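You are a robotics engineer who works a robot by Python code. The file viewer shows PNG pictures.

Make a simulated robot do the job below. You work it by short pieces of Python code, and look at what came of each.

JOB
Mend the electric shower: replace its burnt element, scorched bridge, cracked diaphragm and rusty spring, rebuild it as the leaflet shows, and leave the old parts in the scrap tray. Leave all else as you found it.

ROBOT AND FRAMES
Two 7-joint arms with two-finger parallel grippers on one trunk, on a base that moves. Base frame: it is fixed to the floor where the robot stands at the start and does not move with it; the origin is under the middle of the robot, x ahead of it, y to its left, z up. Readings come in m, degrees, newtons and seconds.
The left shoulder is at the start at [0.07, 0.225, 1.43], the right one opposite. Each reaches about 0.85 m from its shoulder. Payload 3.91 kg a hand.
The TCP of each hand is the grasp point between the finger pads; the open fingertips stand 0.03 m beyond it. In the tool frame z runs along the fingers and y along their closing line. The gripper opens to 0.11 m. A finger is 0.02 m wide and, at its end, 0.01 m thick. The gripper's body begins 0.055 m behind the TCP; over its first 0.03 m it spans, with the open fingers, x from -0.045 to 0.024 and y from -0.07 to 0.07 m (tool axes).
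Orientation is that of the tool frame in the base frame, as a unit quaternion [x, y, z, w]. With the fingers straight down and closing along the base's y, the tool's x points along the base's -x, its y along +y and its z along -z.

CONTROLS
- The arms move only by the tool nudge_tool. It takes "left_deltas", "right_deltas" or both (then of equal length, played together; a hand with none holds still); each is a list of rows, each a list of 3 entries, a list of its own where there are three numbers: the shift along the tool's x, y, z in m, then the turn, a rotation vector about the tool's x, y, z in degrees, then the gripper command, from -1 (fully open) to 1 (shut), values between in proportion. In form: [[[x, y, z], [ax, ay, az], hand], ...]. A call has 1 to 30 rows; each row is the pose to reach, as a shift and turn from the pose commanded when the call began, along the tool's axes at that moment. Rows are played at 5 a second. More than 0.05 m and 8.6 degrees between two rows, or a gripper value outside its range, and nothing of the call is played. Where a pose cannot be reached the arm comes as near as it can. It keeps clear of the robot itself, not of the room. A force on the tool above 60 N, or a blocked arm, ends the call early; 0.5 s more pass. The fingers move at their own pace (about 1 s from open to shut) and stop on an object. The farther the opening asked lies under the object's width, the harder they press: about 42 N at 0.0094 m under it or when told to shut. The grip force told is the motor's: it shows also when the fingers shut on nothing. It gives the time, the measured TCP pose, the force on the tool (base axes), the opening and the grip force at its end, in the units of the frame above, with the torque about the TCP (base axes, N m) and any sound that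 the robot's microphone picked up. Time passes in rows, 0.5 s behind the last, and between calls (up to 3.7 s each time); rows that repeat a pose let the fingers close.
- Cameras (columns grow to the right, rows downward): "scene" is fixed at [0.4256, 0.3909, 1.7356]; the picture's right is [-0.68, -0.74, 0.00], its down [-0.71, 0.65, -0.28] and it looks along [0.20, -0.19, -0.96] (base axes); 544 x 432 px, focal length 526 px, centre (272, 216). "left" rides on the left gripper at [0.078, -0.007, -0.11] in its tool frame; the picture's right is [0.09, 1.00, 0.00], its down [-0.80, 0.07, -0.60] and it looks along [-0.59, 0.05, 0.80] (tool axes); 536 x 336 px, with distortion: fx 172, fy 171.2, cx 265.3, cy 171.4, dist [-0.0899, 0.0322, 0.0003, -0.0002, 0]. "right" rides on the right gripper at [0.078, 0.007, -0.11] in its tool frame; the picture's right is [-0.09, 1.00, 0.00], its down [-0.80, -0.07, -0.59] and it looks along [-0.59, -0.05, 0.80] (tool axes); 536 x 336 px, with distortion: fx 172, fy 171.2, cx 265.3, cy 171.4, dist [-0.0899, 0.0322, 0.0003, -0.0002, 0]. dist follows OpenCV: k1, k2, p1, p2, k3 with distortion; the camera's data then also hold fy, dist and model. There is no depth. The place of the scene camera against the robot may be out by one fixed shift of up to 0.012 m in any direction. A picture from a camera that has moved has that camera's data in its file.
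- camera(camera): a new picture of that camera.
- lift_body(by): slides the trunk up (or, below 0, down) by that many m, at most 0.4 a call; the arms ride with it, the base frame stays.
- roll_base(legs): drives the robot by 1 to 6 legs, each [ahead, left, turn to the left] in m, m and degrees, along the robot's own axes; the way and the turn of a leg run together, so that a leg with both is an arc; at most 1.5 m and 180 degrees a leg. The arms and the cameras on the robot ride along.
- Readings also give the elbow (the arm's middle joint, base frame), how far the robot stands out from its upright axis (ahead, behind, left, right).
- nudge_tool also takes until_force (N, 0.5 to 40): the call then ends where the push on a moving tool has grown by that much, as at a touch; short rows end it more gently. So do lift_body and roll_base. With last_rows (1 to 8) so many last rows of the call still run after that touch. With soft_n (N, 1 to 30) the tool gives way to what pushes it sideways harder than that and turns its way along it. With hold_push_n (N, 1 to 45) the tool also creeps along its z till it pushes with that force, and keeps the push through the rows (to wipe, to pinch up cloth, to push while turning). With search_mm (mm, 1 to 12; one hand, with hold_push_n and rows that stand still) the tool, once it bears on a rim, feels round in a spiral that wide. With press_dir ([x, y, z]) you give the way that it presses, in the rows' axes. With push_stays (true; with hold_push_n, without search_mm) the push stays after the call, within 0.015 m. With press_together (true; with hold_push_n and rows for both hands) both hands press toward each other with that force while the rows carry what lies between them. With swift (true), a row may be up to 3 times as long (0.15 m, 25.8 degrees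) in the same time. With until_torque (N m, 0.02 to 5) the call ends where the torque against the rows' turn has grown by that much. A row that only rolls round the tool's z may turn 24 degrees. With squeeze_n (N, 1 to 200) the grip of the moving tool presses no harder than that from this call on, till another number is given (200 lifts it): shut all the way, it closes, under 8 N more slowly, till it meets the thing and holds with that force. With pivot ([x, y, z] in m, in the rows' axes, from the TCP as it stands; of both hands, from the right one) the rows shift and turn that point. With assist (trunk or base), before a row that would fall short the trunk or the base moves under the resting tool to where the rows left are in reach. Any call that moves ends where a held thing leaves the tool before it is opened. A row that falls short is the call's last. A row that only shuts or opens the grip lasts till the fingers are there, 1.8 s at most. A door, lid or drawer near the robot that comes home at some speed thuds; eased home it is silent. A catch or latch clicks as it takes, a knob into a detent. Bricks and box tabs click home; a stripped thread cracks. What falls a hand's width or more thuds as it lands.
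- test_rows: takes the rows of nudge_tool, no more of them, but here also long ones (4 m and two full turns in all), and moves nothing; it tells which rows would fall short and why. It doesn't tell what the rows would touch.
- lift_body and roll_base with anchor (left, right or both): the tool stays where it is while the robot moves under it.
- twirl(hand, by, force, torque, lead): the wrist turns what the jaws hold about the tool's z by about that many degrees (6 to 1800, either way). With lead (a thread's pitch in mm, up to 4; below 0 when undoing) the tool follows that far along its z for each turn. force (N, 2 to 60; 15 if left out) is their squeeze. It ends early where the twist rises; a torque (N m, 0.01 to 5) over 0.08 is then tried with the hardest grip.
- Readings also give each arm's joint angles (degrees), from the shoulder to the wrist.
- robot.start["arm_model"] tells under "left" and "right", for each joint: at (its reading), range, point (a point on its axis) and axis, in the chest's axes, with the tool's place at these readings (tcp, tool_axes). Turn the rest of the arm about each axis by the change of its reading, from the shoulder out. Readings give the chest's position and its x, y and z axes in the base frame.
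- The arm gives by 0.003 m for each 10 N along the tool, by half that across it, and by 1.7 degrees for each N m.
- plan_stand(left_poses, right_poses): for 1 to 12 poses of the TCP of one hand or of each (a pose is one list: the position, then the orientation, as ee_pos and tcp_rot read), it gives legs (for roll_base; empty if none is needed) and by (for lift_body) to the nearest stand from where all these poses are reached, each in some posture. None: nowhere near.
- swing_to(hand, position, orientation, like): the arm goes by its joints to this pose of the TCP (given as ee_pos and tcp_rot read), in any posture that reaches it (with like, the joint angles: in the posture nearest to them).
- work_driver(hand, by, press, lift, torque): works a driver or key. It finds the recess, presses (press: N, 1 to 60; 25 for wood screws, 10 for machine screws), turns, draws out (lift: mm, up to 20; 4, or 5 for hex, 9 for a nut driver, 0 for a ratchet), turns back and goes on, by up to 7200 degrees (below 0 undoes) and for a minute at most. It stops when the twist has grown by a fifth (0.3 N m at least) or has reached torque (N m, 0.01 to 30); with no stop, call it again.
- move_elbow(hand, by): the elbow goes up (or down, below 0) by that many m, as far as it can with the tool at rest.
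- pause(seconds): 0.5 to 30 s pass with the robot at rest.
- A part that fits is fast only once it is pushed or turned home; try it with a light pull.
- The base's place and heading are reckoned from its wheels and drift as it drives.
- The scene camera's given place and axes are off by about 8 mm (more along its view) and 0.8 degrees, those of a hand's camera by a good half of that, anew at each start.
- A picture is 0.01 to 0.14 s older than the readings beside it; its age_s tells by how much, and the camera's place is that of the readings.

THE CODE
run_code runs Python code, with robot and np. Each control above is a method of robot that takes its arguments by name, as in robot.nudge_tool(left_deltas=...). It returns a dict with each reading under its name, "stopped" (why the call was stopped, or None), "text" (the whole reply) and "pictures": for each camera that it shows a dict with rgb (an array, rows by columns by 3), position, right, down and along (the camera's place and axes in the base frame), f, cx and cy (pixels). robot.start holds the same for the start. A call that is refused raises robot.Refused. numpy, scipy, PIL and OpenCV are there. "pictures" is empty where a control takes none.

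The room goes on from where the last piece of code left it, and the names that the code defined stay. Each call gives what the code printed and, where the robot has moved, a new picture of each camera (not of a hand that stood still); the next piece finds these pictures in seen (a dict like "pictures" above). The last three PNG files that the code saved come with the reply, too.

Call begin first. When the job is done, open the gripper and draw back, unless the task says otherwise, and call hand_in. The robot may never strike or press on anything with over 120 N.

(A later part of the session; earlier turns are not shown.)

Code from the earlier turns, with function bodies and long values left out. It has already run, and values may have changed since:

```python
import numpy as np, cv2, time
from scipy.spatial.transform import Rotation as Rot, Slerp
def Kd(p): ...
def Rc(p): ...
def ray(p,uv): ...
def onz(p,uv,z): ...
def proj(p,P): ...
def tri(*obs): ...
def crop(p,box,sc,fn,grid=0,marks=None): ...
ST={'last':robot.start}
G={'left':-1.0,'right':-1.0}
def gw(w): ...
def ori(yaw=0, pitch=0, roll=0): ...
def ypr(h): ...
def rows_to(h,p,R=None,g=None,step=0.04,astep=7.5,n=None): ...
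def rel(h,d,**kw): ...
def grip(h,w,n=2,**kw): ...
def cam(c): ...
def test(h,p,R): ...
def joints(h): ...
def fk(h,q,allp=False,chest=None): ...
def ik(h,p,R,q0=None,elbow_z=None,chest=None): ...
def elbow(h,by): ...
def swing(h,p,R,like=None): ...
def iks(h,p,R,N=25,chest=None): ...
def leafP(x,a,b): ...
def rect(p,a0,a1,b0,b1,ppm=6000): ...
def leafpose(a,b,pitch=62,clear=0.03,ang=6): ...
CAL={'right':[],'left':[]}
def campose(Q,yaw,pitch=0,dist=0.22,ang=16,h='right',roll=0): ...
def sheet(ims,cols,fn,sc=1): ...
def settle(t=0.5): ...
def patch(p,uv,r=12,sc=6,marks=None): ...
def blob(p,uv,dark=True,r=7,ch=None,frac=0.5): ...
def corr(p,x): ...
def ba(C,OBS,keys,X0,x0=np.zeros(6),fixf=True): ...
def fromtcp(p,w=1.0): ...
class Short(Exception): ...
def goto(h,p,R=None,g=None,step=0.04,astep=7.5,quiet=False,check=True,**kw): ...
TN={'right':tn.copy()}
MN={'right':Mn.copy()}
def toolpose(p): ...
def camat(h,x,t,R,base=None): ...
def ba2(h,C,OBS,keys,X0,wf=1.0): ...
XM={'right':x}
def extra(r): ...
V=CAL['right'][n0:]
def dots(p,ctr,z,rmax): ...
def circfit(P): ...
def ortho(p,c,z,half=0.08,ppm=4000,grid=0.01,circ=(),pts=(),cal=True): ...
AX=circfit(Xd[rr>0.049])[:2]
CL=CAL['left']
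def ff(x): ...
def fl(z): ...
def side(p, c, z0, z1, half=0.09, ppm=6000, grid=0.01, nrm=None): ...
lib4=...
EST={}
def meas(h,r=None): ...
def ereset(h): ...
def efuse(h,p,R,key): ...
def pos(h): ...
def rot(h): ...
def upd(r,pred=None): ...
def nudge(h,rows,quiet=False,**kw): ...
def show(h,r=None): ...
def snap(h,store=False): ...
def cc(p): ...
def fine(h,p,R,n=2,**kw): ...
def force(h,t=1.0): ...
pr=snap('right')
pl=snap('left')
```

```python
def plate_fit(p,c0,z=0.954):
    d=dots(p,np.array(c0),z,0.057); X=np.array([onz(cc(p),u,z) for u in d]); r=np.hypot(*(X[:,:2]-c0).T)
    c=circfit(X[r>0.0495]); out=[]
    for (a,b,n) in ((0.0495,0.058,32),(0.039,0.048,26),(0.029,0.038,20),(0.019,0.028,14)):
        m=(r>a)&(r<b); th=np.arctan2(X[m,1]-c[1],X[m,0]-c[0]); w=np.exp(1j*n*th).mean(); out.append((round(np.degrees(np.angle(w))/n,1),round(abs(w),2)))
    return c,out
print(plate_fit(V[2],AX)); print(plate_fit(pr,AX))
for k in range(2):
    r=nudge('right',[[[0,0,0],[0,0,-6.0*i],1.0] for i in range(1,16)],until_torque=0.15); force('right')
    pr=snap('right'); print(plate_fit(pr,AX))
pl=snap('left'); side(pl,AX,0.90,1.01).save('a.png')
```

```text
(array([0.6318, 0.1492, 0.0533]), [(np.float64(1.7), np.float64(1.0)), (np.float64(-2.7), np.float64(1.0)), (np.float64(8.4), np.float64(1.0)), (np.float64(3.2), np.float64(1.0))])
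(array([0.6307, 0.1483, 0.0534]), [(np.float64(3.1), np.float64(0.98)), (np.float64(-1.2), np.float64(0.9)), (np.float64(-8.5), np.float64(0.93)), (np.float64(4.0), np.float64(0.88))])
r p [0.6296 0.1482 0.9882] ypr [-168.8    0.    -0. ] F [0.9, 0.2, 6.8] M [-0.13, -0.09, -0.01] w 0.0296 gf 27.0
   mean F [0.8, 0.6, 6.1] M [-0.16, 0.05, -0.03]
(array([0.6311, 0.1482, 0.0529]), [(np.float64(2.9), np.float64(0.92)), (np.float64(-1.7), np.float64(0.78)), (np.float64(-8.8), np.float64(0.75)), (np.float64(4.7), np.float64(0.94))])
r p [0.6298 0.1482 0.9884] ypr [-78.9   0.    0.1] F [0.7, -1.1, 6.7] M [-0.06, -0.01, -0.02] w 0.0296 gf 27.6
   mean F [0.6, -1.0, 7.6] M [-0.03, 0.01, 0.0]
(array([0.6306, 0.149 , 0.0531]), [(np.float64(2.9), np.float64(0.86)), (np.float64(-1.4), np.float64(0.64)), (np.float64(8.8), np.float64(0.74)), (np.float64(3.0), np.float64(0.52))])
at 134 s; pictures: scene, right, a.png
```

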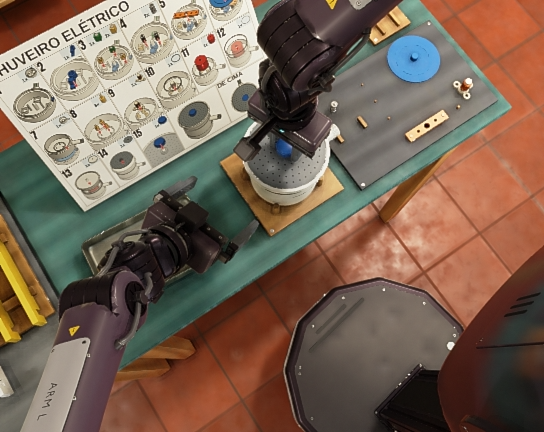

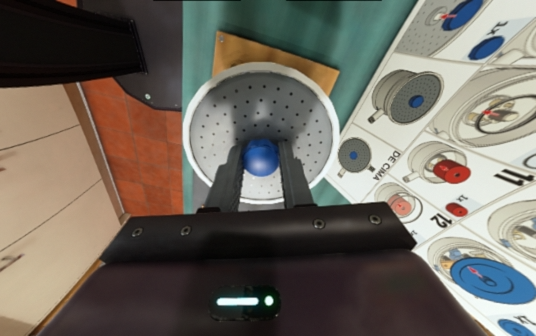

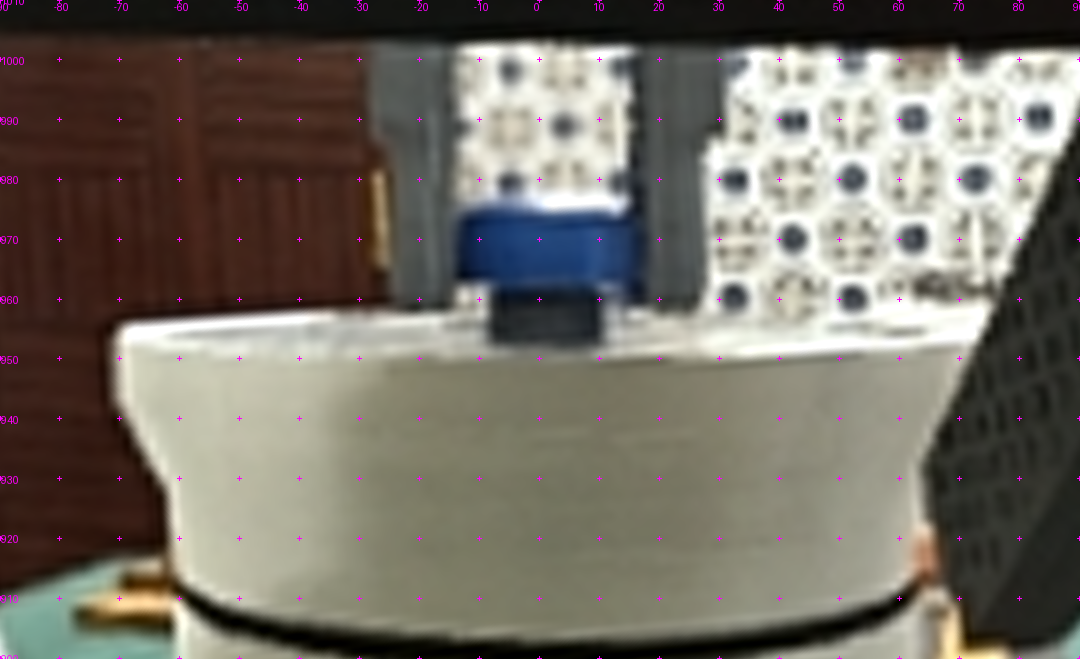

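```python
def up(h,dz,n=None,**kw):
    # vertical shift in base z, from the commanded pose
    d=rot(h).inv().apply([0,0,dz]); n=n or max(1,int(np.ceil(abs(dz)/0.001)) if abs(dz)<=0.02 else int(np.ceil(abs(dz)/0.005)))
    return nudge(h,[[(d*(i+1)/n).tolist(),[0,0,0],G[h]] for i in range(n)],**kw)
up('right',0.002); force('right')
up('right',0.002); force('right')
pl=snap('left'); side(pl,AX,0.90,1.01).save('a.png')
```

```text
r p [0.6308 0.1483 0.9907] ypr [-78.9   0.    0.2] F [1.8, -0.8, -1.5] M [0.06, -0.12, 0.01] w 0.0296 gf 27.1
   mean F [2.2, -0.2, -3.8] M [0.03, -0.15, 0.08]
r p [0.6309 0.1483 0.9922] ypr [-78.9   0.    0.2] F [2.3, 0.4, -6.0] M [0.01, -0.16, -0.01] w 0.0296 gf 27.4
   mean F [1.8, -0.3, -7.2] M [-0.03, -0.19, -0.03]
at 137 s; pictures: scene, a.png
```

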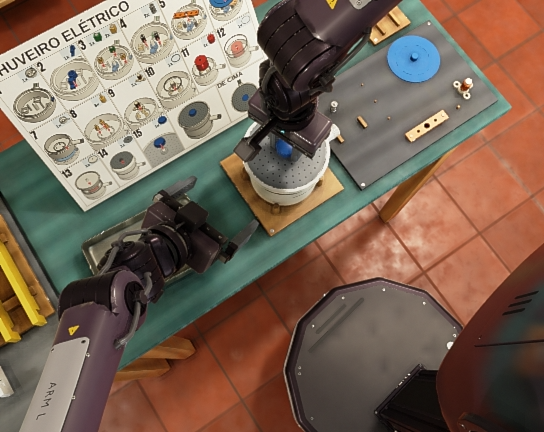

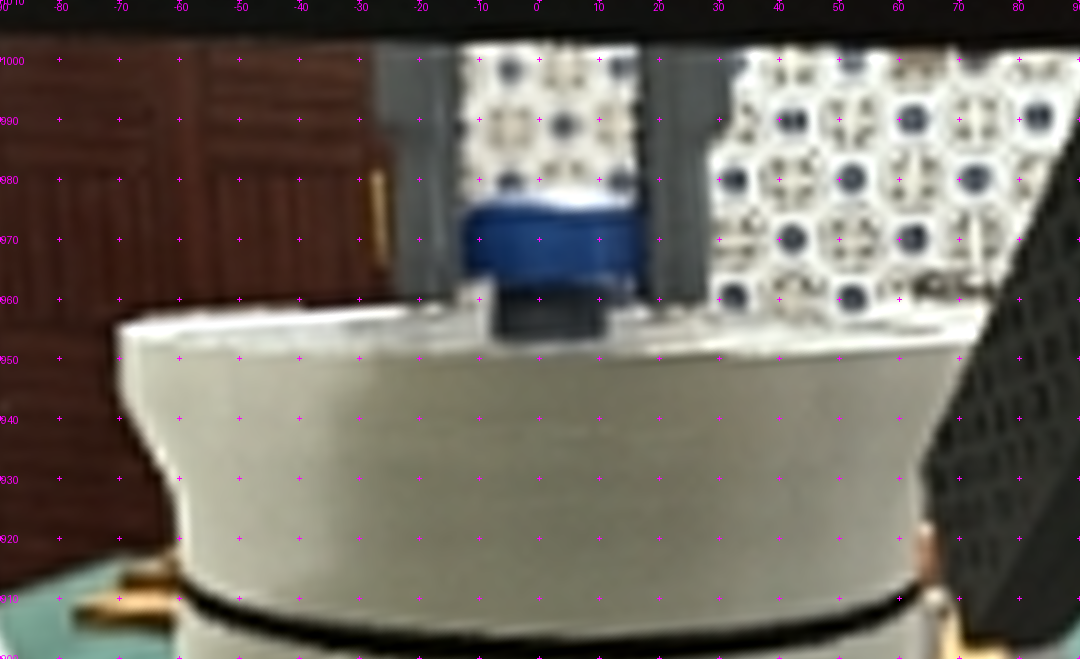

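```python
up('right',-0.0027); force('right')
grip('right',0.045); ereset('right')
A1=np.array([0.6307,0.1487])
def turnz(h,deg,step=15,dz=0,**kw):
    n=int(np.ceil(abs(deg)/step)); return nudge(h,[[[0,0,-dz*(i+1)/n],[0,0,-deg*(i+1)/n],G[h]] for i in range(n)],**kw)
turnz('right',-135); turnz('right',-135); fine('right',[*A1,0.9895],ori(11)); print(joints('right'))
grip('right',0.0,n=3,squeeze_n=30); force('right')
for k in range(3):
    turnz('right',90,step=8,until_torque=0.2); force('right')
pl=snap('left'); side(pl,AX,0.90,1.01).save('a.png')
```

```text
r p [0.631  0.1485 0.9894] ypr [-78.9   0.    0.3] F [1.5, 0.0, -1.1] M [-0.03, 0.0, -0.02] w 0.0296 gf 27.6
   mean F [1.4, -0.7, -0.3] M [-0.03, -0.09, -0.03]
r p [0.6309 0.1487 0.9897] ypr [-79.    0.    0.2] F [0.1, -0.4, 0.2] M [0.03, -0.03, 0.0] w 0.0448 gf 0.0
r p [0.6305 0.1481 0.9906] ypr [145.9  -0.1   0.2] F [0.3, -0.1, -0.3] M [0.0, 0.0, 0.03] w 0.0448 gf 0.0
r p [0.6314 0.1487 0.9879] ypr [11.  -0.1 -0.1] F [0.3, 0.2, -0.5] M [-0.01, -0.02, 0.02] w 0.0448 gf 0.2
r p [0.6309 0.149  0.9891] ypr [11.1  0.1  0. ] F [0.3, -0.5, 0.7] M [-0.04, 0.0, 0.0] w 0.0448 gf 0.1
[71.3, 17.3, -96.6, 82.5, -75.0, -16.4, 142.8]
r p [0.631  0.1488 0.9891] ypr [11.1  0.   0. ] F [-1.5, -1.3, -0.2] M [0.02, 0.03, -0.01] w 0.0308 gf 26.2
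   mean F [-1.0, -0.6, 0.3] M [0.0, -0.02, -0.01]
r p [0.6303 0.1502 0.9894] ypr [101.   0.  -0.] F [1.7, -1.2, 0.0] M [-0.01, -0.07, -0.04] w 0.0308 gf 26.1
   mean F [2.0, -1.5, -0.1] M [0.02, -0.08, 0.06]
r p [0.6298 0.1502 0.9898] ypr [-168.9   -0.1    0.1] F [1.2, -0.7, 0.0] M [0.03, -0.11, -0.02] w 0.0308 gf 26.2
   mean F [2.3, -0.6, 0.2] M [0.02, -0.14, 0.04]
r p [0.63   0.1489 0.99  ] ypr [-79.1   0.1   0.2] F [1.7, -1.0, -0.9] M [0.03, -0.06, 0.04] w 0.0308 gf 26.2
   mean F [2.8, -0.2, -0.9] M [0.0, -0.06, 0.03]
at 161 s; pictures: scene, a.png
```

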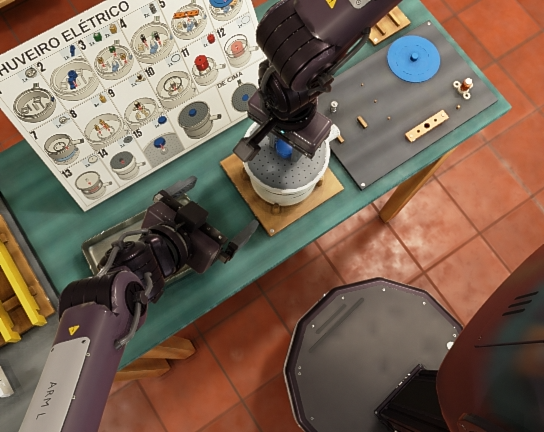

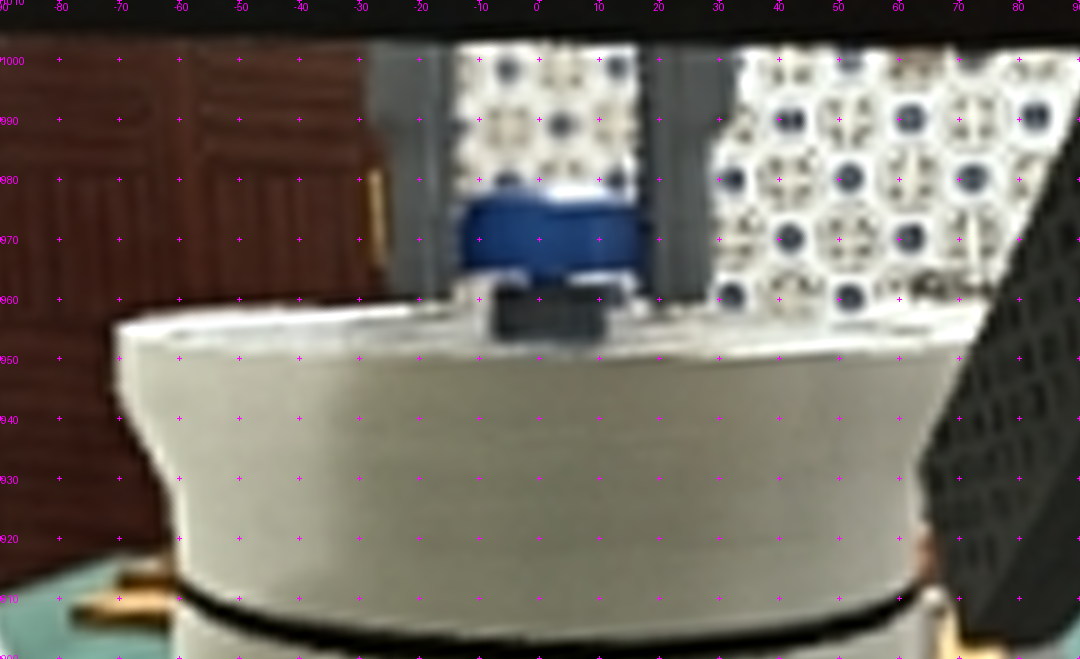

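```python
up('right',0.003,until_force=4); F=force('right')
if F[2]>-3:
    up('right',0.015,until_force=4); force('right')
pl=snap('left'); side(pl,AX,0.90,1.01).save('a.png')
```

```text
>> stopped in row 3 (right hand): the force on the tool changed by as much as was asked; the commanded pose now lies on the row's line, as far along as the tool got
r p [0.6313 0.1489 0.9905] ypr [-79.2   0.2  -0. ] F [-0.4, -1.4, -2.0] M [-0.03, 0.02, -0.01] w 0.0308 gf 26.9
   mean F [-0.5, -0.8, -0.7] M [-0.01, -0.01, -0.03]
   >> stopped in row 4 (right hand): the force on the tool changed by as much as was asked; the commanded pose now lies on the row's line, as far along as the tool got
r p [0.6309 0.1487 0.9905] ypr [-79.3   0.    0.2] F [2.4, -1.3, -2.2] M [0.05, -0.05, -0.01] w 0.0308 gf 26.3
   mean F [2.0, -0.7, -1.1] M [0.0, -0.03, 0.0]
at 166 s; pictures: scene, a.png
```

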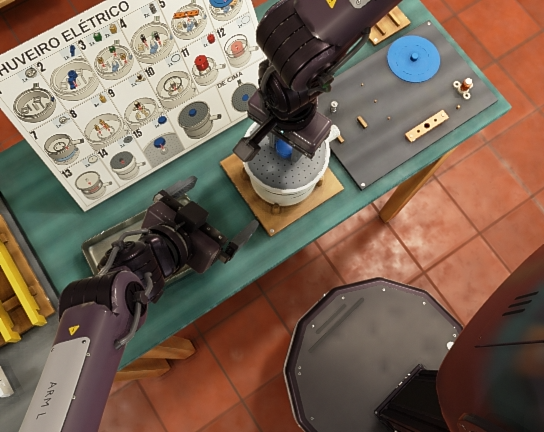

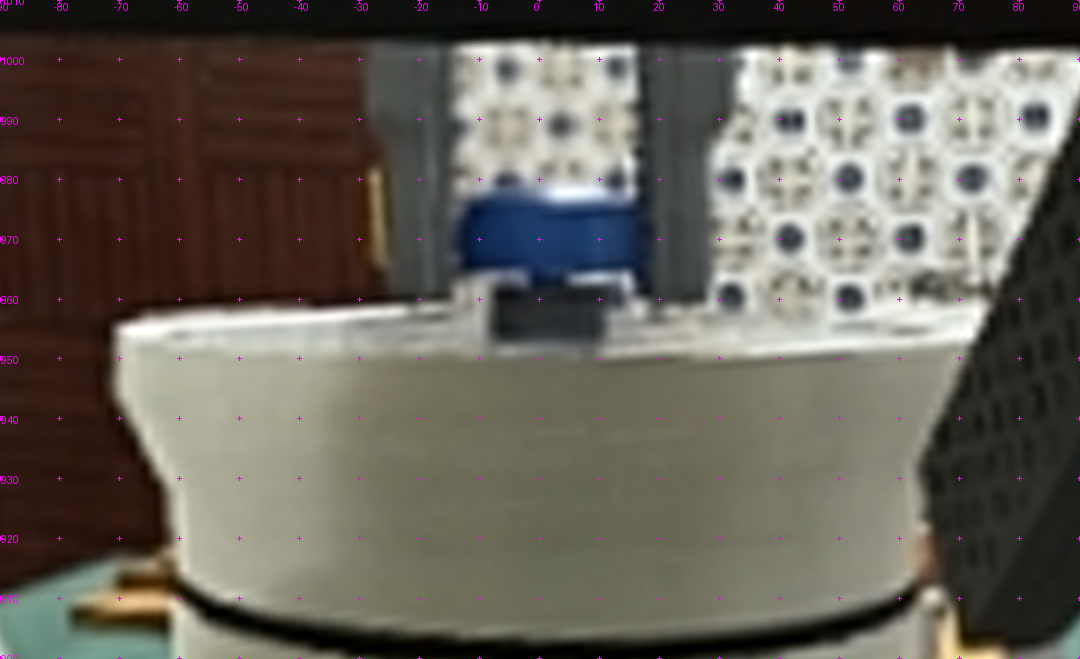

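```python
for k in range(3):
    r=turnz('right',-90,step=8,until_torque=0.15); force('right')
    if r['stopped']: break
grip('right',0.045); ereset('right')
turnz('right',135); turnz('right',135); fine('right',[*A1,0.9895],ori(281))
grip('right',0.0,n=3,squeeze_n=30); force('right')
for k,(a,st,dz) in enumerate([(-90,8,-0.0008),(-80,6,-0.0006),(-60,2,0)]):
    r=turnz('right',a,step=st,dz=dz,until_torque=0.12); force('right')
    if r['stopped']: break
pr=snap('right'); print(plate_fit(pr,A1))
pl=snap('left'); side(pl,AX,0.90,1.01).save('a.png')
```

```text
r p [0.6311 0.1497 0.9905] ypr [-169.3   -0.2   -0.1] F [-0.4, 0.9, -1.7] M [0.02, 0.04, 0.04] w 0.0308 gf 26.3
   mean F [-0.6, 0.0, -1.1] M [-0.02, 0.06, -0.03]
r p [0.6308 0.1495 0.9904] ypr [100.8   0.1  -0.1] F [0.1, 1.4, -3.5] M [0.1, -0.02, 0.02] w 0.0308 gf 26.0
   mean F [0.1, 0.5, -4.8] M [0.06, -0.06, 0.03]
r p [0.6311 0.1488 0.9905] ypr [11.   0.1  0.1] F [0.4, 0.0, -3.9] M [0.03, -0.05, 0.01] w 0.0308 gf 26.2
   mean F [0.0, 1.2, -3.9] M [0.06, -0.01, -0.01]
r p [0.6312 0.1486 0.9906] ypr [11.2  0.   0.1] F [0.7, -1.0, 0.6] M [-0.01, -0.01, 0.0] w 0.0449 gf 0.1
r p [0.6306 0.1501 0.9912] ypr [146.    0.1   0. ] F [-0.4, 0.2, 0.5] M [0.02, -0.01, -0.01] w 0.0449 gf 0.2
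r p [0.6304 0.1499 0.9908] ypr [-79.   -0.1   0. ] F [-0.5, -0.1, -0.5] M [0.01, -0.02, -0.01] w 0.0449 gf 0.1
r p [0.6305 0.1486 0.9896] ypr [-79.  -0.   0.] F [-0.1, 0.1, -0.2] M [0.01, 0.01, -0.01] w 0.0449 gf 0.0
r p [0.6304 0.1485 0.9896] ypr [-79.   0.  -0.] F [0.8, 0.9, 0.7] M [0.06, 0.0, 0.02] w 0.0299 gf 24.0
   mean F [1.7, 1.9, -0.8] M [0.06, 0.02, 0.01]
r p [0.63   0.1477 0.9891] ypr [-169.2   -0.    -0.1] F [0.4, 1.1, 1.2] M [0.06, 0.07, 0.0] w 0.0299 gf 23.8
   mean F [1.4, 0.0, 1.5] M [0.09, 0.03, -0.02]
r p [0.6299 0.1478 0.9888] ypr [110.9   0.2  -0.2] F [2.3, 2.5, 0.6] M [0.16, -0.1, 0.06] w 0.0299 gf 23.6
   mean F [0.7, 1.8, 1.4] M [0.17, -0.15, -0.02]
   >> stopped in row 11 (right hand): the torque grew by the amount asked; the commanded pose is now the measured one
r p [0.6317 0.1487 0.9887] ypr [92.3  0.1 -0.2] F [1.6, 1.4, 0.3] M [0.05, -0.02, -0.04] w 0.0299 gf 23.8
   mean F [0.4, 2.0, -1.3] M [0.08, 0.0, -0.06]
(array([0.6314, 0.147 , 0.0532]), [(np.float64(3.1), np.float64(0.89)), (np.float64(-1.0), np.float64(0.8)), (np.float64(-7.7), np.float64(0.77)), (np.float64(3.6), np.float64(0.49))])
at 202 s; pictures: scene, right, a.png
```

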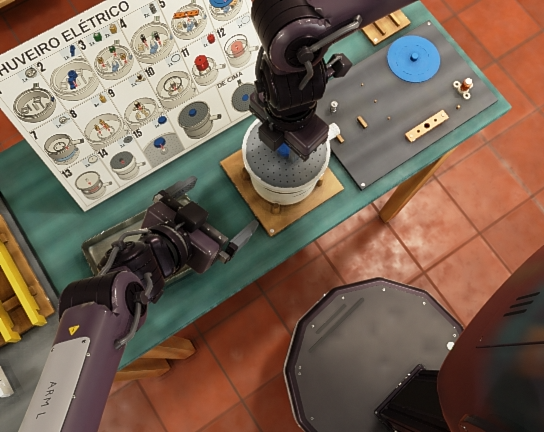

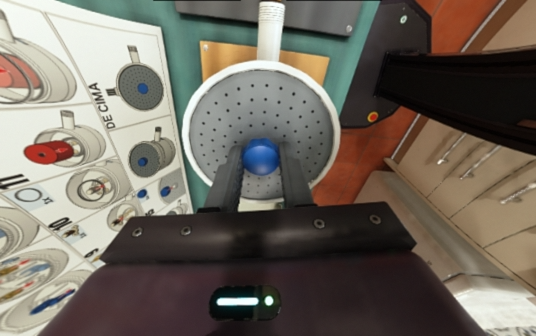

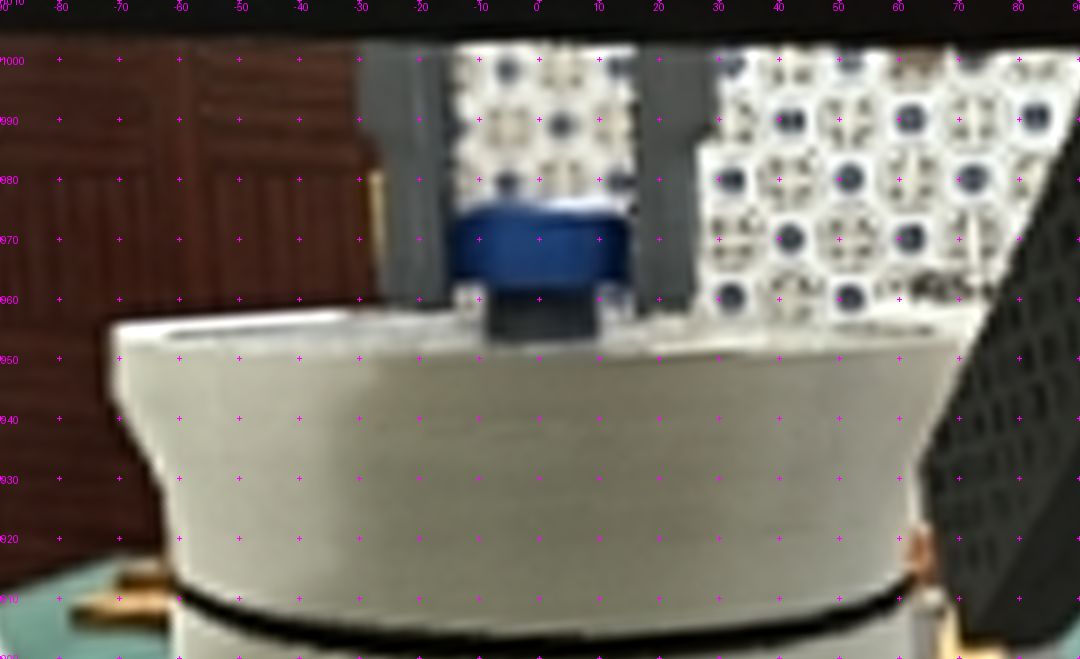

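```python
for k in range(7):
    r=turnz('right',-4,step=2,quiet=True); r=settle(1.0); M=r['right_moment']; print(ypr('right').round(1),meas('right')[1].as_euler('ZYX',degrees=True)[0].round(1),r['right_force'],M)
    if M[2]>0.14: break
pr=snap('right'); print(plate_fit(pr,A1))
```

```text
[88.4  0.  -0.2] -91.5 [0.1, 1.4, 1.9] [0.02, -0.02, 0.09]
[84.4  0.1 -0.2] -95.6 [1.3, 1.7, 0.3] [0.07, -0.05, 0.05]
[80.4  0.1 -0.1] -99.8 [-0.3, 2.0, 0.5] [0.12, -0.01, 0.07]
[76.4  0.2 -0.1] -103.5 [1.4, 1.6, 0.5] [0.14, -0.1, 0.1]
[72.4  0.2 -0.1] -107.6 [1.3, 1.5, -0.2] [-0.01, -0.04, 0.09]
[68.4  0.2 -0.1] -111.6 [0.3, 1.8, 0.3] [0.06, -0.06, 0.1]
[64.4  0.2 -0.1] -115.7 [1.4, 2.8, 0.7] [0.06, -0.11, 0.07]
(array([0.6316, 0.1481, 0.0535]), [(np.float64(1.6), np.float64(0.87)), (np.float64(-2.8), np.float64(0.82)), (np.float64(8.4), np.float64(0.8)), (np.float64(4.5), np.float64(0.49))])
at 214 s; pictures: scene, right
```

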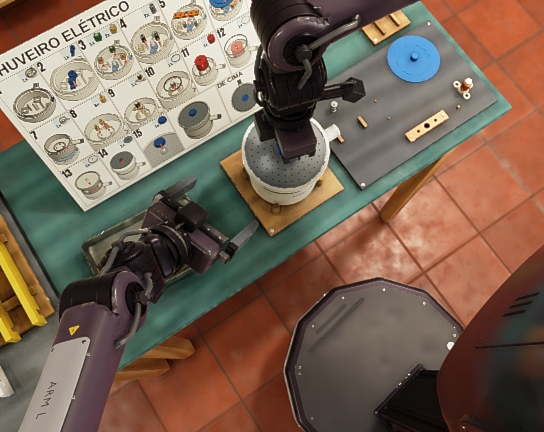

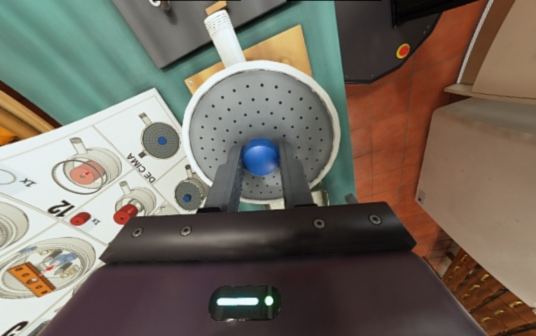

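```python
for k in range(9):
    r=turnz('right',-5,step=2.5,quiet=True); r=settle(1.0); M=r['right_moment']; print(ypr('right').round(1),r['right_force'],M,r['right_grip_width'])
    if M[2]>0.16: break
pr=snap('right'); print(plate_fit(pr,A1)); crop(pr,(210,110,310,200),8,'a.png')
```

```text
[59.4  0.3 -0.1] [0.7, 1.3, 3.6] [0.03, -0.03, 0.1] 0.0299
[54.4  0.3 -0.1] [1.7, 2.0, 1.7] [0.06, -0.05, 0.13] 0.0299
[49.4  0.3 -0.1] [-0.1, 1.3, 0.6] [0.07, -0.01, 0.11] 0.0299
[44.4  0.4 -0. ] [0.8, 2.7, 0.9] [0.17, -0.06, 0.12] 0.0299
[39.5  0.4  0. ] [1.2, 0.9, -0.3] [0.08, -0.05, 0.11] 0.0299
[34.5  0.4  0.1] [2.3, 2.0, 0.4] [0.15, -0.1, 0.14] 0.0299
[29.5  0.4  0.1] [0.8, 2.1, 2.5] [0.08, -0.04, 0.18] 0.0299
(array([0.6309, 0.1491, 0.0537]), [(np.float64(0.0), np.float64(0.91)), (np.float64(-4.3), np.float64(0.76)), (np.float64(7.1), np.float64(0.64)), (np.float64(2.5), np.float64(0.65))])
at 226 s; pictures: scene, right, a.png
```

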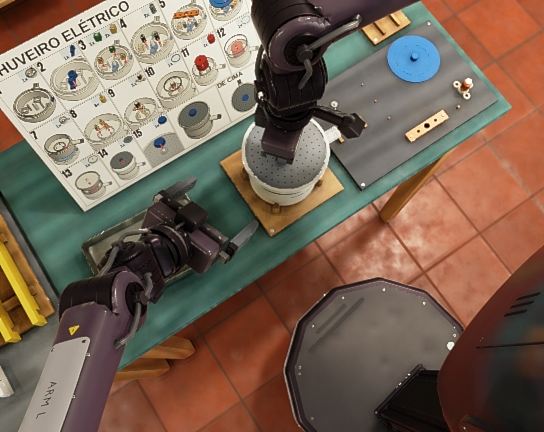

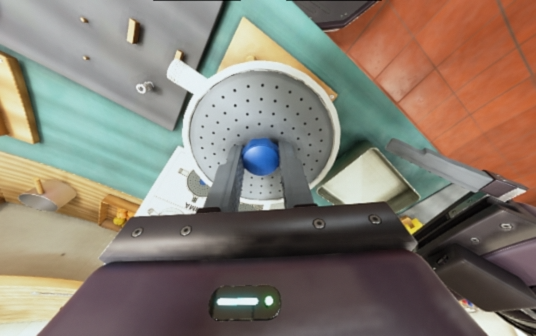

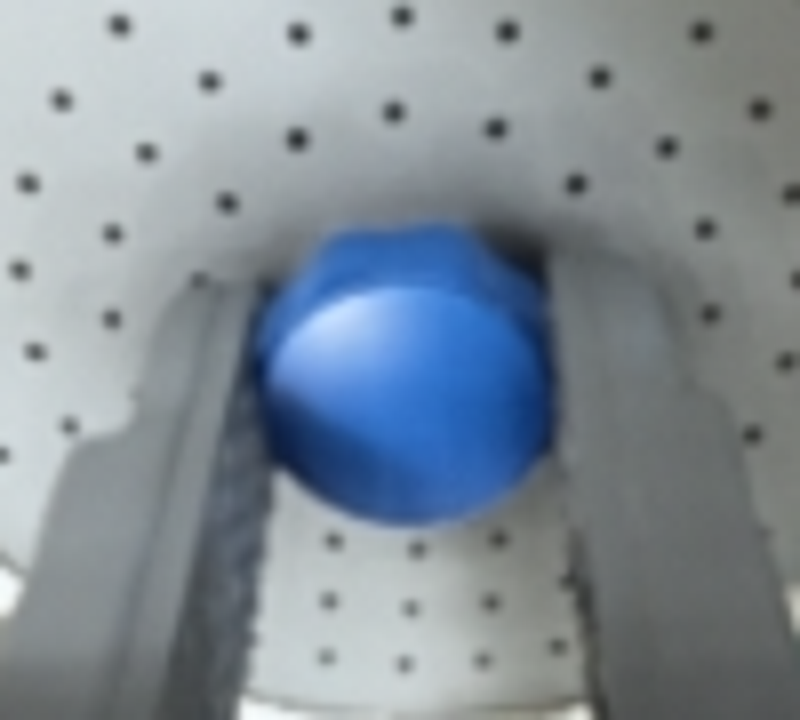

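```python
grip('right',0.11); ereset('right')
A1=np.array([0.631,0.1487])
fine('right',[*A1,0.990],ori(81))
up('right',-0.009,until_force=5); force('right')
pl=snap('left'); side(pl,AX,0.82,1.01).save('a.png')
```

```text
r p [0.6317 0.149  0.989 ] ypr [29.5  0.4  0.1] F [0.6, 0.3, 0.3] M [0.01, -0.02, 0.02] w 0.1097 gf 0.0
r p [0.6309 0.1489 0.9898] ypr [81. -0.  0.] F [-0.9, -0.4, 0.2] M [-0.01, 0.03, 0.02] w 0.1097 gf 0.1
   >> stopped in row 7 (right hand): the force on the tool changed by as much as was asked; the commanded pose now lies on the row's line, as far along as the tool got
r p [0.6325 0.1503 0.9862] ypr [81.1 -0.1  0.1] F [0.7, -0.2, -0.5] M [0.01, -0.01, -0.02] w 0.1097 gf 0.1
   mean F [0.0, -0.2, 0.4] M [-0.01, 0.0, 0.03]
at 234 s; pictures: scene, right, a.png
```

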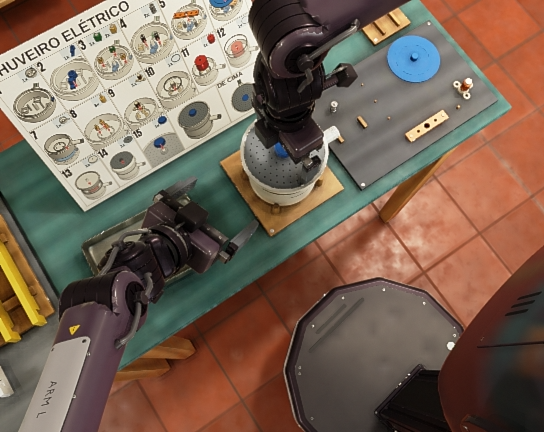

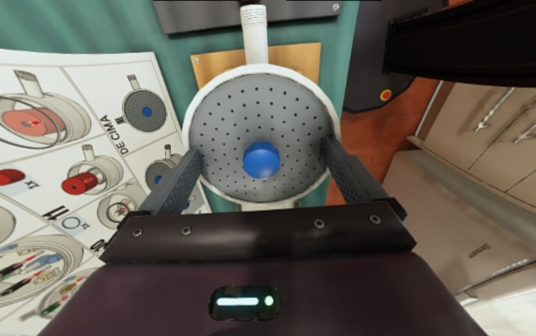

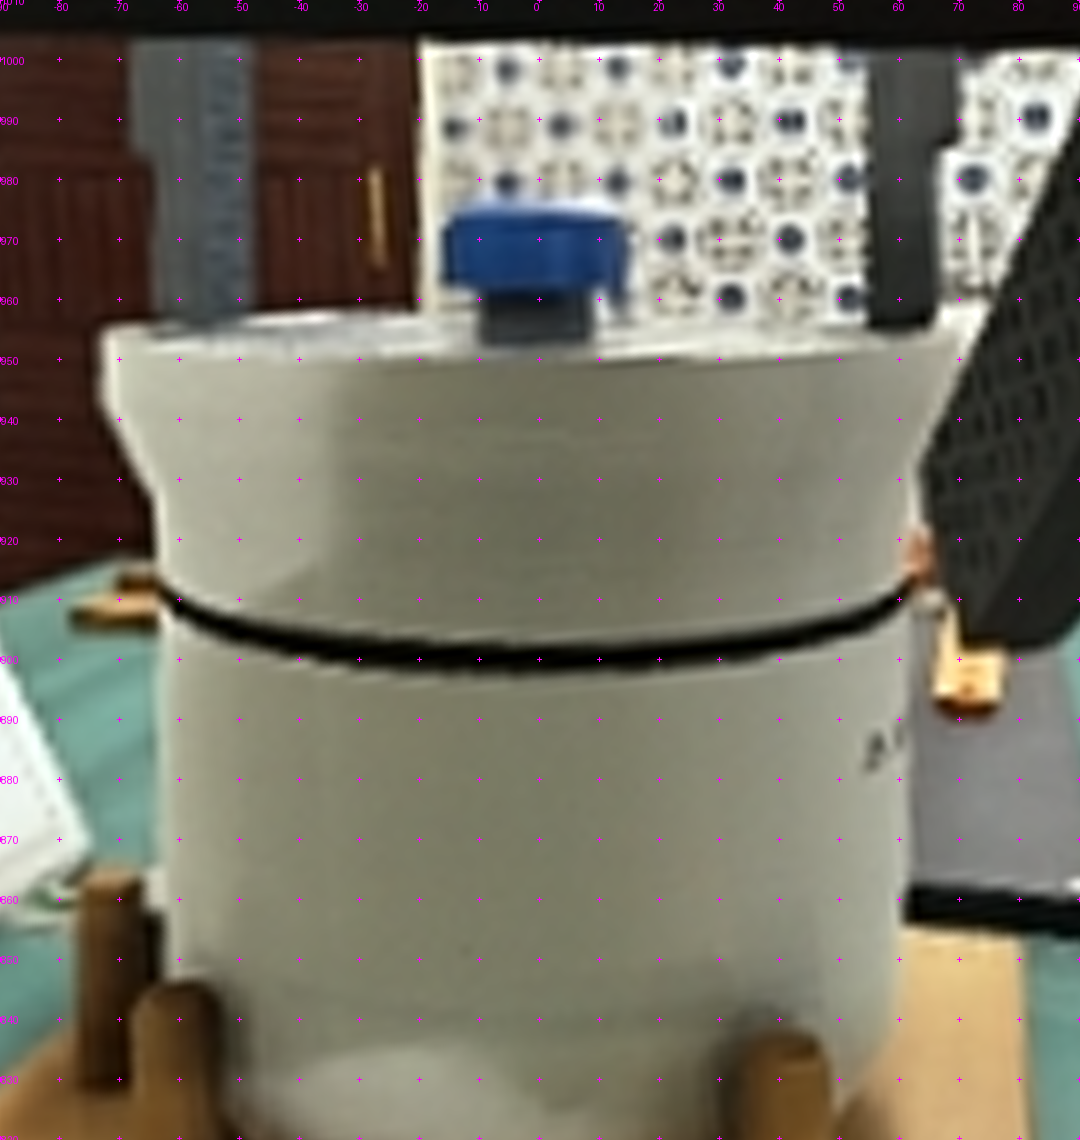

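```python
pr0=snap('right'); print(plate_fit(pr0,A1))
up('right',-0.0035); F=force('right')
for k in range(6):
    r=turnz('right',2.5,step=1.25,quiet=True); r=settle(0.6); M=r['right_moment']; print(ypr('right').round(1),r['right_force'],M)
    if abs(M[2])>0.45: break
pr=snap('right'); print(plate_fit(pr,A1))
sheet([ortho(p,(0.631,0.12),0.955,0.11,3200) for p in (pr0,pr)],2,'a.png')
```

```text
(array([0.6318, 0.15  , 0.0531]), [(np.float64(0.4), np.float64(1.0)), (np.float64(-3.9), np.float64(1.0)), (np.float64(7.2), np.float64(1.0)), (np.float64(2.0), np.float64(1.0))])
r p [0.6325 0.1498 0.9857] ypr [81.1 -0.   0.1] F [-1.3, 1.6, 6.0] M [0.06, 0.08, -0.09] w 0.1097 gf 0.1
   mean F [-0.2, 2.1, 6.4] M [0.06, 0.03, -0.01]
[83.4 -0.   0.1] [-0.9, 0.5, 6.2] [-0.04, 0.0, -0.24]
[85.8 -0.   0. ] [0.2, -0.7, 6.0] [0.04, 0.07, -0.21]
[88.2 -0.  -0. ] [-0.4, -2.6, 6.4] [-0.05, -0.03, -0.3]
[90.6 -0.1 -0.1] [-1.5, -3.0, 4.8] [-0.13, -0.24, -0.23]
[93.  -0.1 -0.2] [0.3, -3.8, 5.0] [-0.12, -0.21, -0.27]
[95.4 -0.1 -0.3] [-0.1, -3.3, 7.4] [-0.11, -0.15, -0.39]
(array([0.6317, 0.1486, 0.0533]), [(np.float64(3.7), np.float64(0.99)), (np.float64(-0.7), np.float64(0.99)), (np.float64(-7.6), np.float64(0.99)), (np.float64(5.5), np.float64(0.99))])
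at 243 s; pictures: scene, right, a.png
```

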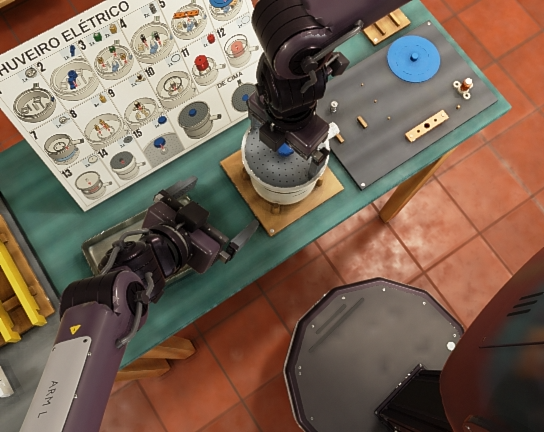

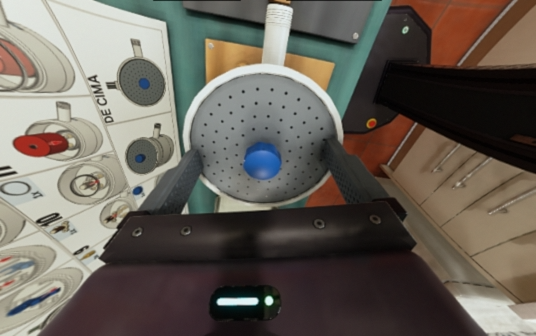

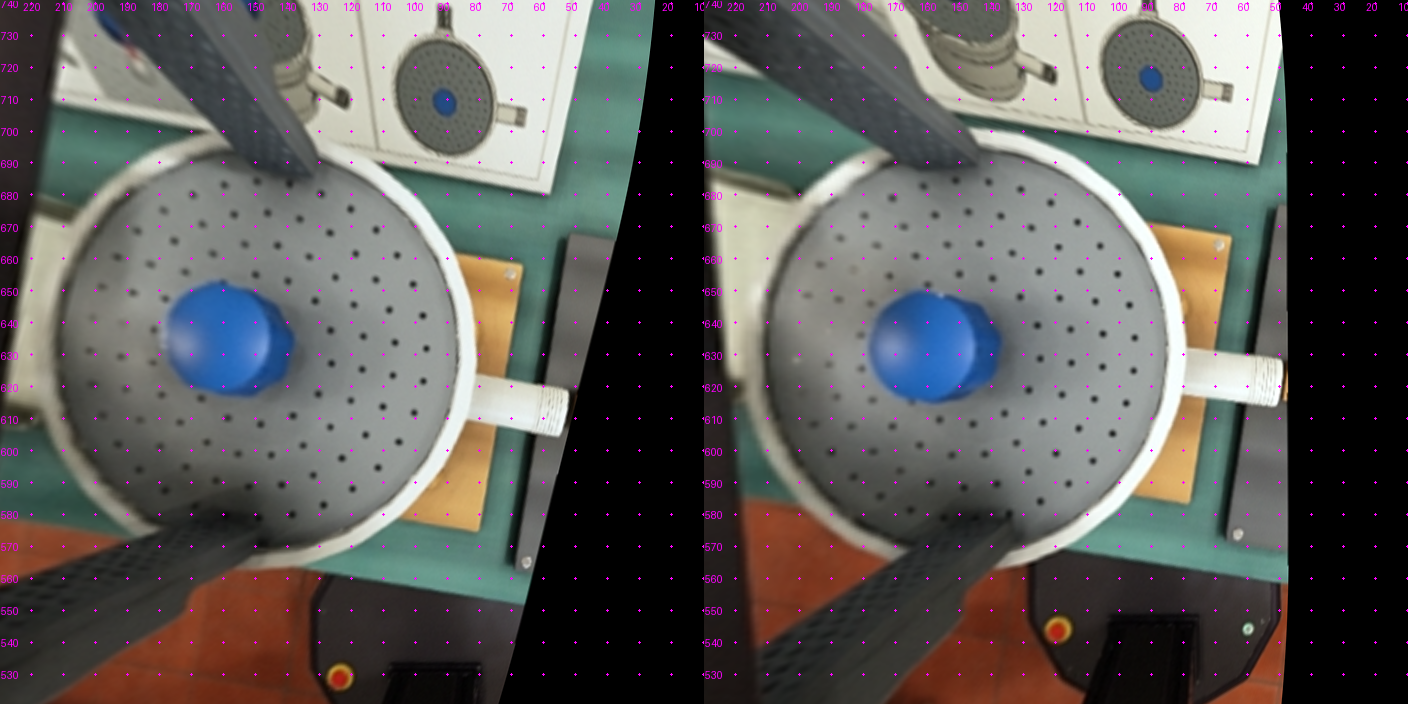

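```python
turnz('right',-3,step=1.5); up('right',0.05); ereset('right')
goto('right',[0.625,0.08,1.04],ori(81),g=gw(0.05))
goto('right',[0.612,0.0,0.99],ori(81,30)); settle(); pa=snap('right')
print(joints('right'))
sheet([crop(pa,(160,0,380,210),4,None,10)],1,'a.png')
pp=[V[0],V[1],V[2],V[4]]
sheet([ortho(p,(0.625,0.07),0.893,0.06,4000) for p in (V[0],V[1],V[2],pr,pa,CL[0])],3,'b.png')
```

```text
r p [0.6333 0.1484 0.9855] ypr [92.4 -0.1 -0.4] F [-0.6, -0.4, 7.0] M [-0.03, -0.25, 0.02] w 0.1096 gf 0.1
r p [0.6317 0.1495 1.0325] ypr [92.5 -0.1 -0.3] F [0.5, 1.1, -0.1] M [-0.02, 0.01, -0.03] w 0.1097 gf 0.1
r p [0.6278 0.0792 1.0412] ypr [81.  -0.1  0. ] F [0.1, -0.7, -1.0] M [0.01, -0.01, -0.02] w 0.0819 gf 0.0
r p [0.6123 0.     0.9905] ypr [81.1 30.1 -0.2] F [0.5, -0.6, -0.4] M [0.01, 0.01, 0.01] w 0.0498 gf 0.1
[70.2, 60.9, -104.9, 101.8, -38.1, 5.2, 44.8]
at 251 s; pictures: scene, right, a.png, b.png
```

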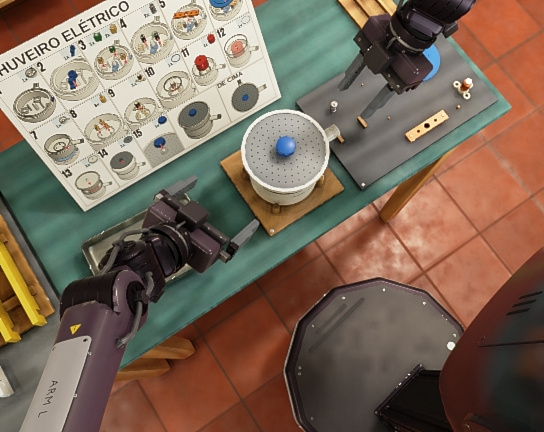

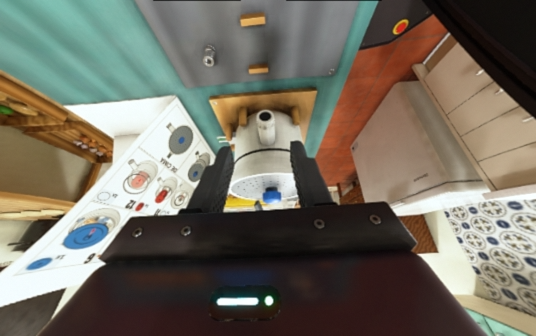

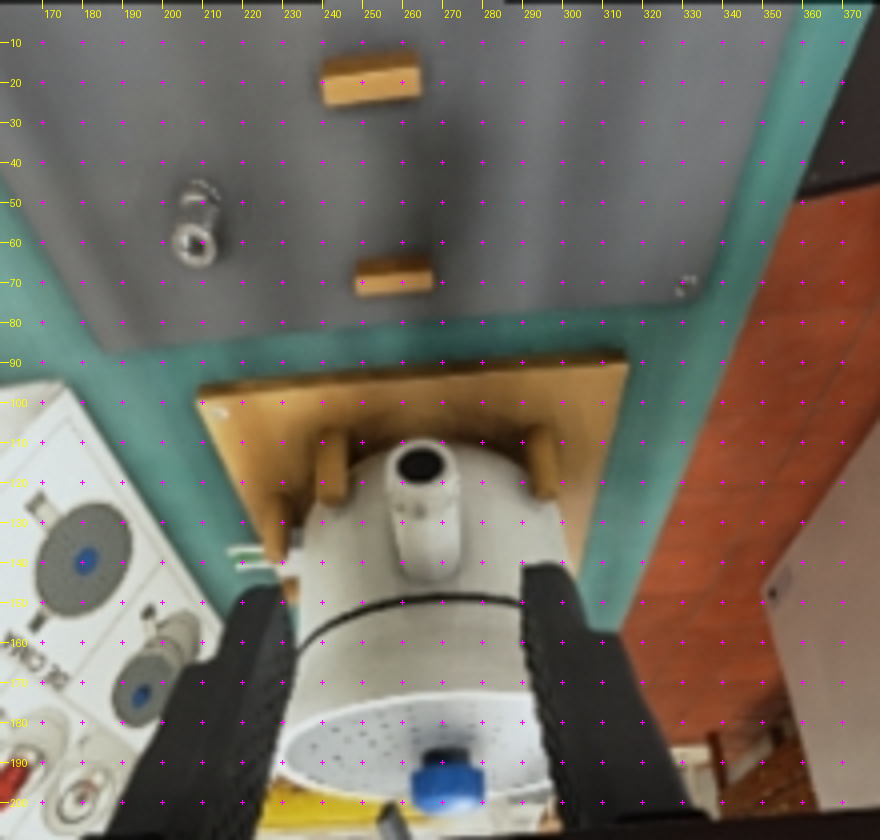

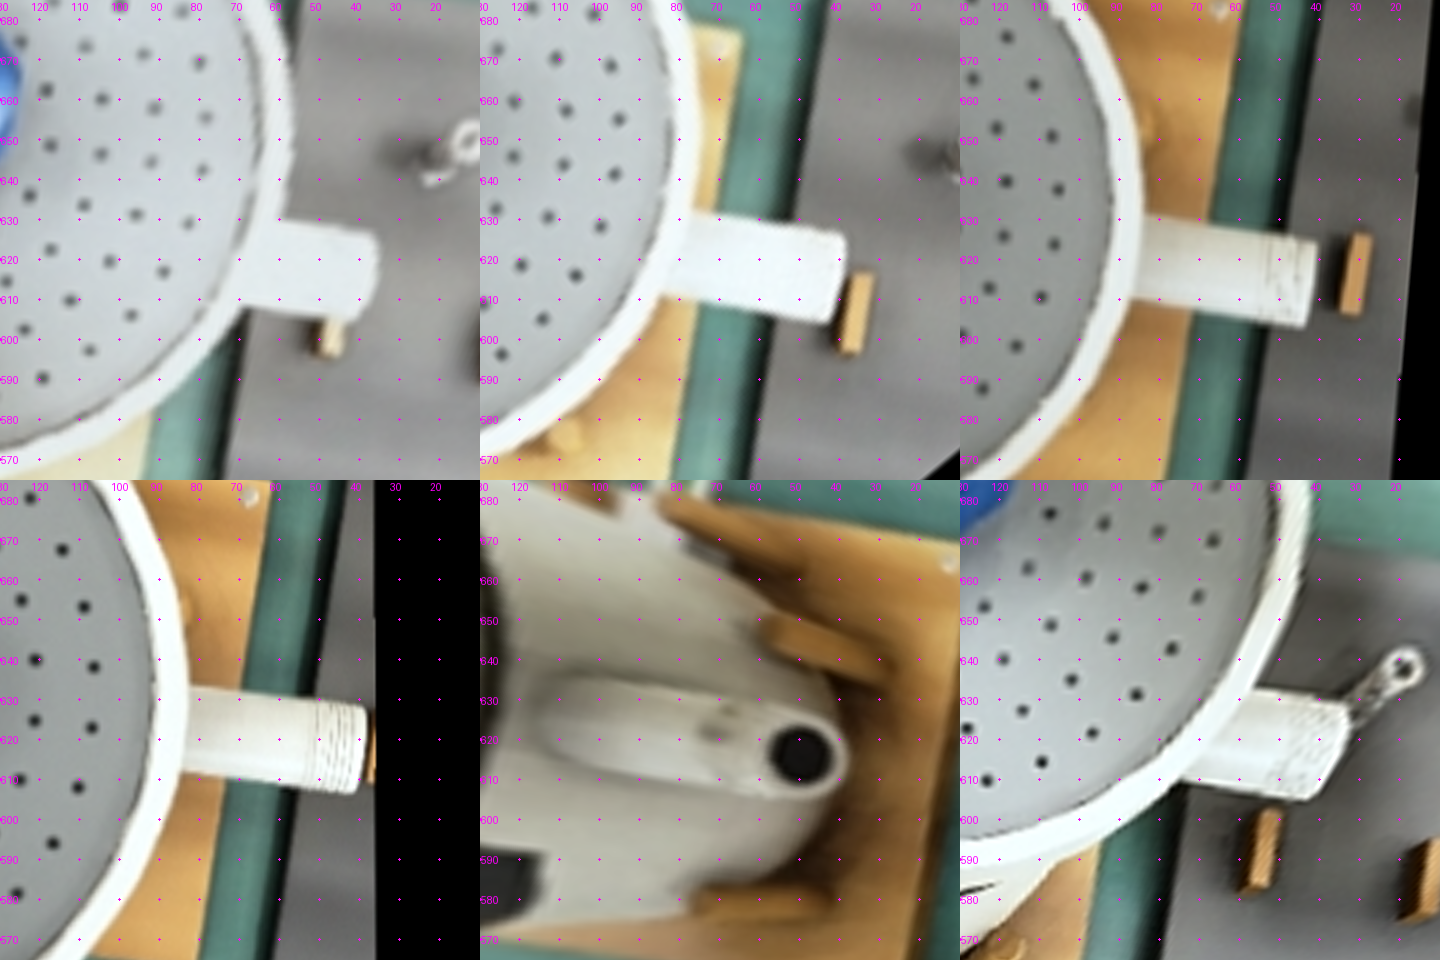

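```python
Rp=ori(82.5,45); zt=Rp.apply([0,0,1]); PP=np.array([0.6215,0.069,0.900]); Tp=PP-0.02*zt
goto('right',Tp-0.04*zt,Rp,g=gw(0.045)); fine('right',Tp-0.03*zt,Rp); pa=snap('right'); print(joints('right'))
crop(pa,(190,70,340,210),6,'a.png',10,proj(cc(pa),[PP,PP+[-0.0035,-0.028,0],PP+[0.0026,0.02,0]]))
for s_ in iks('left',[*A1,1.06],ori(-99),N=20): print(s_)
```

```text
r p [0.6148 0.0283 0.9429] ypr [82.5 45.1  0.2] F [1.0, 0.5, -0.2] M [0.0, 0.0, -0.02] w 0.0448 gf 0.0
r p [0.6166 0.0343 0.9352] ypr [82.5 44.9 -0. ] F [-0.6, 0.0, -0.4] M [0.0, -0.01, 0.0] w 0.0448 gf 0.1
[57.9, 54.2, -103.9, 88.6, -21.4, 18.6, 38.2]
(array([  17.2,   -9. ,  -36. ,   90.1,    9.2, -109.4,  -70.8]), 0.0, 0.0, array([0.3504, 0.3508, 1.1506]))
(array([  15. ,  -12.4,  -29.4,   90.1,   -9.3, -109.4,  -58.7]), 0.0, 0.0, array([0.3399, 0.3354, 1.1506]))
(array([  17.3,   -8.9,  -36.2,   90.1,    9.6, -109.4,  -71.1]), 0.0, 0.0, array([0.3507, 0.3511, 1.1506]))
(array([  14.4,  -13.9,  -26.7,   89.8,  -16.6, -109.7,  -53.9]), 0.0, 0.0, array([0.3372, 0.3283, 1.1517]))
(array([  18.8,   -7.6,  -39.3,   89.6,   18.4, -109.8,  -76.9]), 0.0, 0.0, array([0.3576, 0.3572, 1.1521]))
(array([  14. ,  -15.9,  -23.5,   89.1,  -25.2, -110.2,  -48.2]), 0.0, 0.0, array([0.3351, 0.3194, 1.1538]))
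(array([  21.5,   -5.9,  -44.2,   88.4,   31.9, -110.8,  -85.7]), 0.0, 0.0, array([0.3702, 0.3649, 1.1561]))
(array([  14.3,  -22.4,  -14. ,   85.8,  -48.9, -113.3,  -32.6]), 0.0, 0.0, array([0.3345, 0.2907, 1.1647]))
(array([  14.4,  -23. ,  -13.1,   85.4,  -51. , -113.7,  -31.3]), 0.0, 0.0, array([0.3348, 0.288 , 1.1661]))
(array([ 76.6,   5.4, -91.6,  76.6, -84. , -12.4,  61.7]), 0.0, 0.0, array([0.5403, 0.4174, 1.3567]))
(array([ 76.6,   5.4, -91.6,  76.6, -84. , -12.4,  61.7]), 0.0, 0.0, array([0.5403, 0.4174, 1.3567]))
at 254 s; pictures: scene, right, a.png
```

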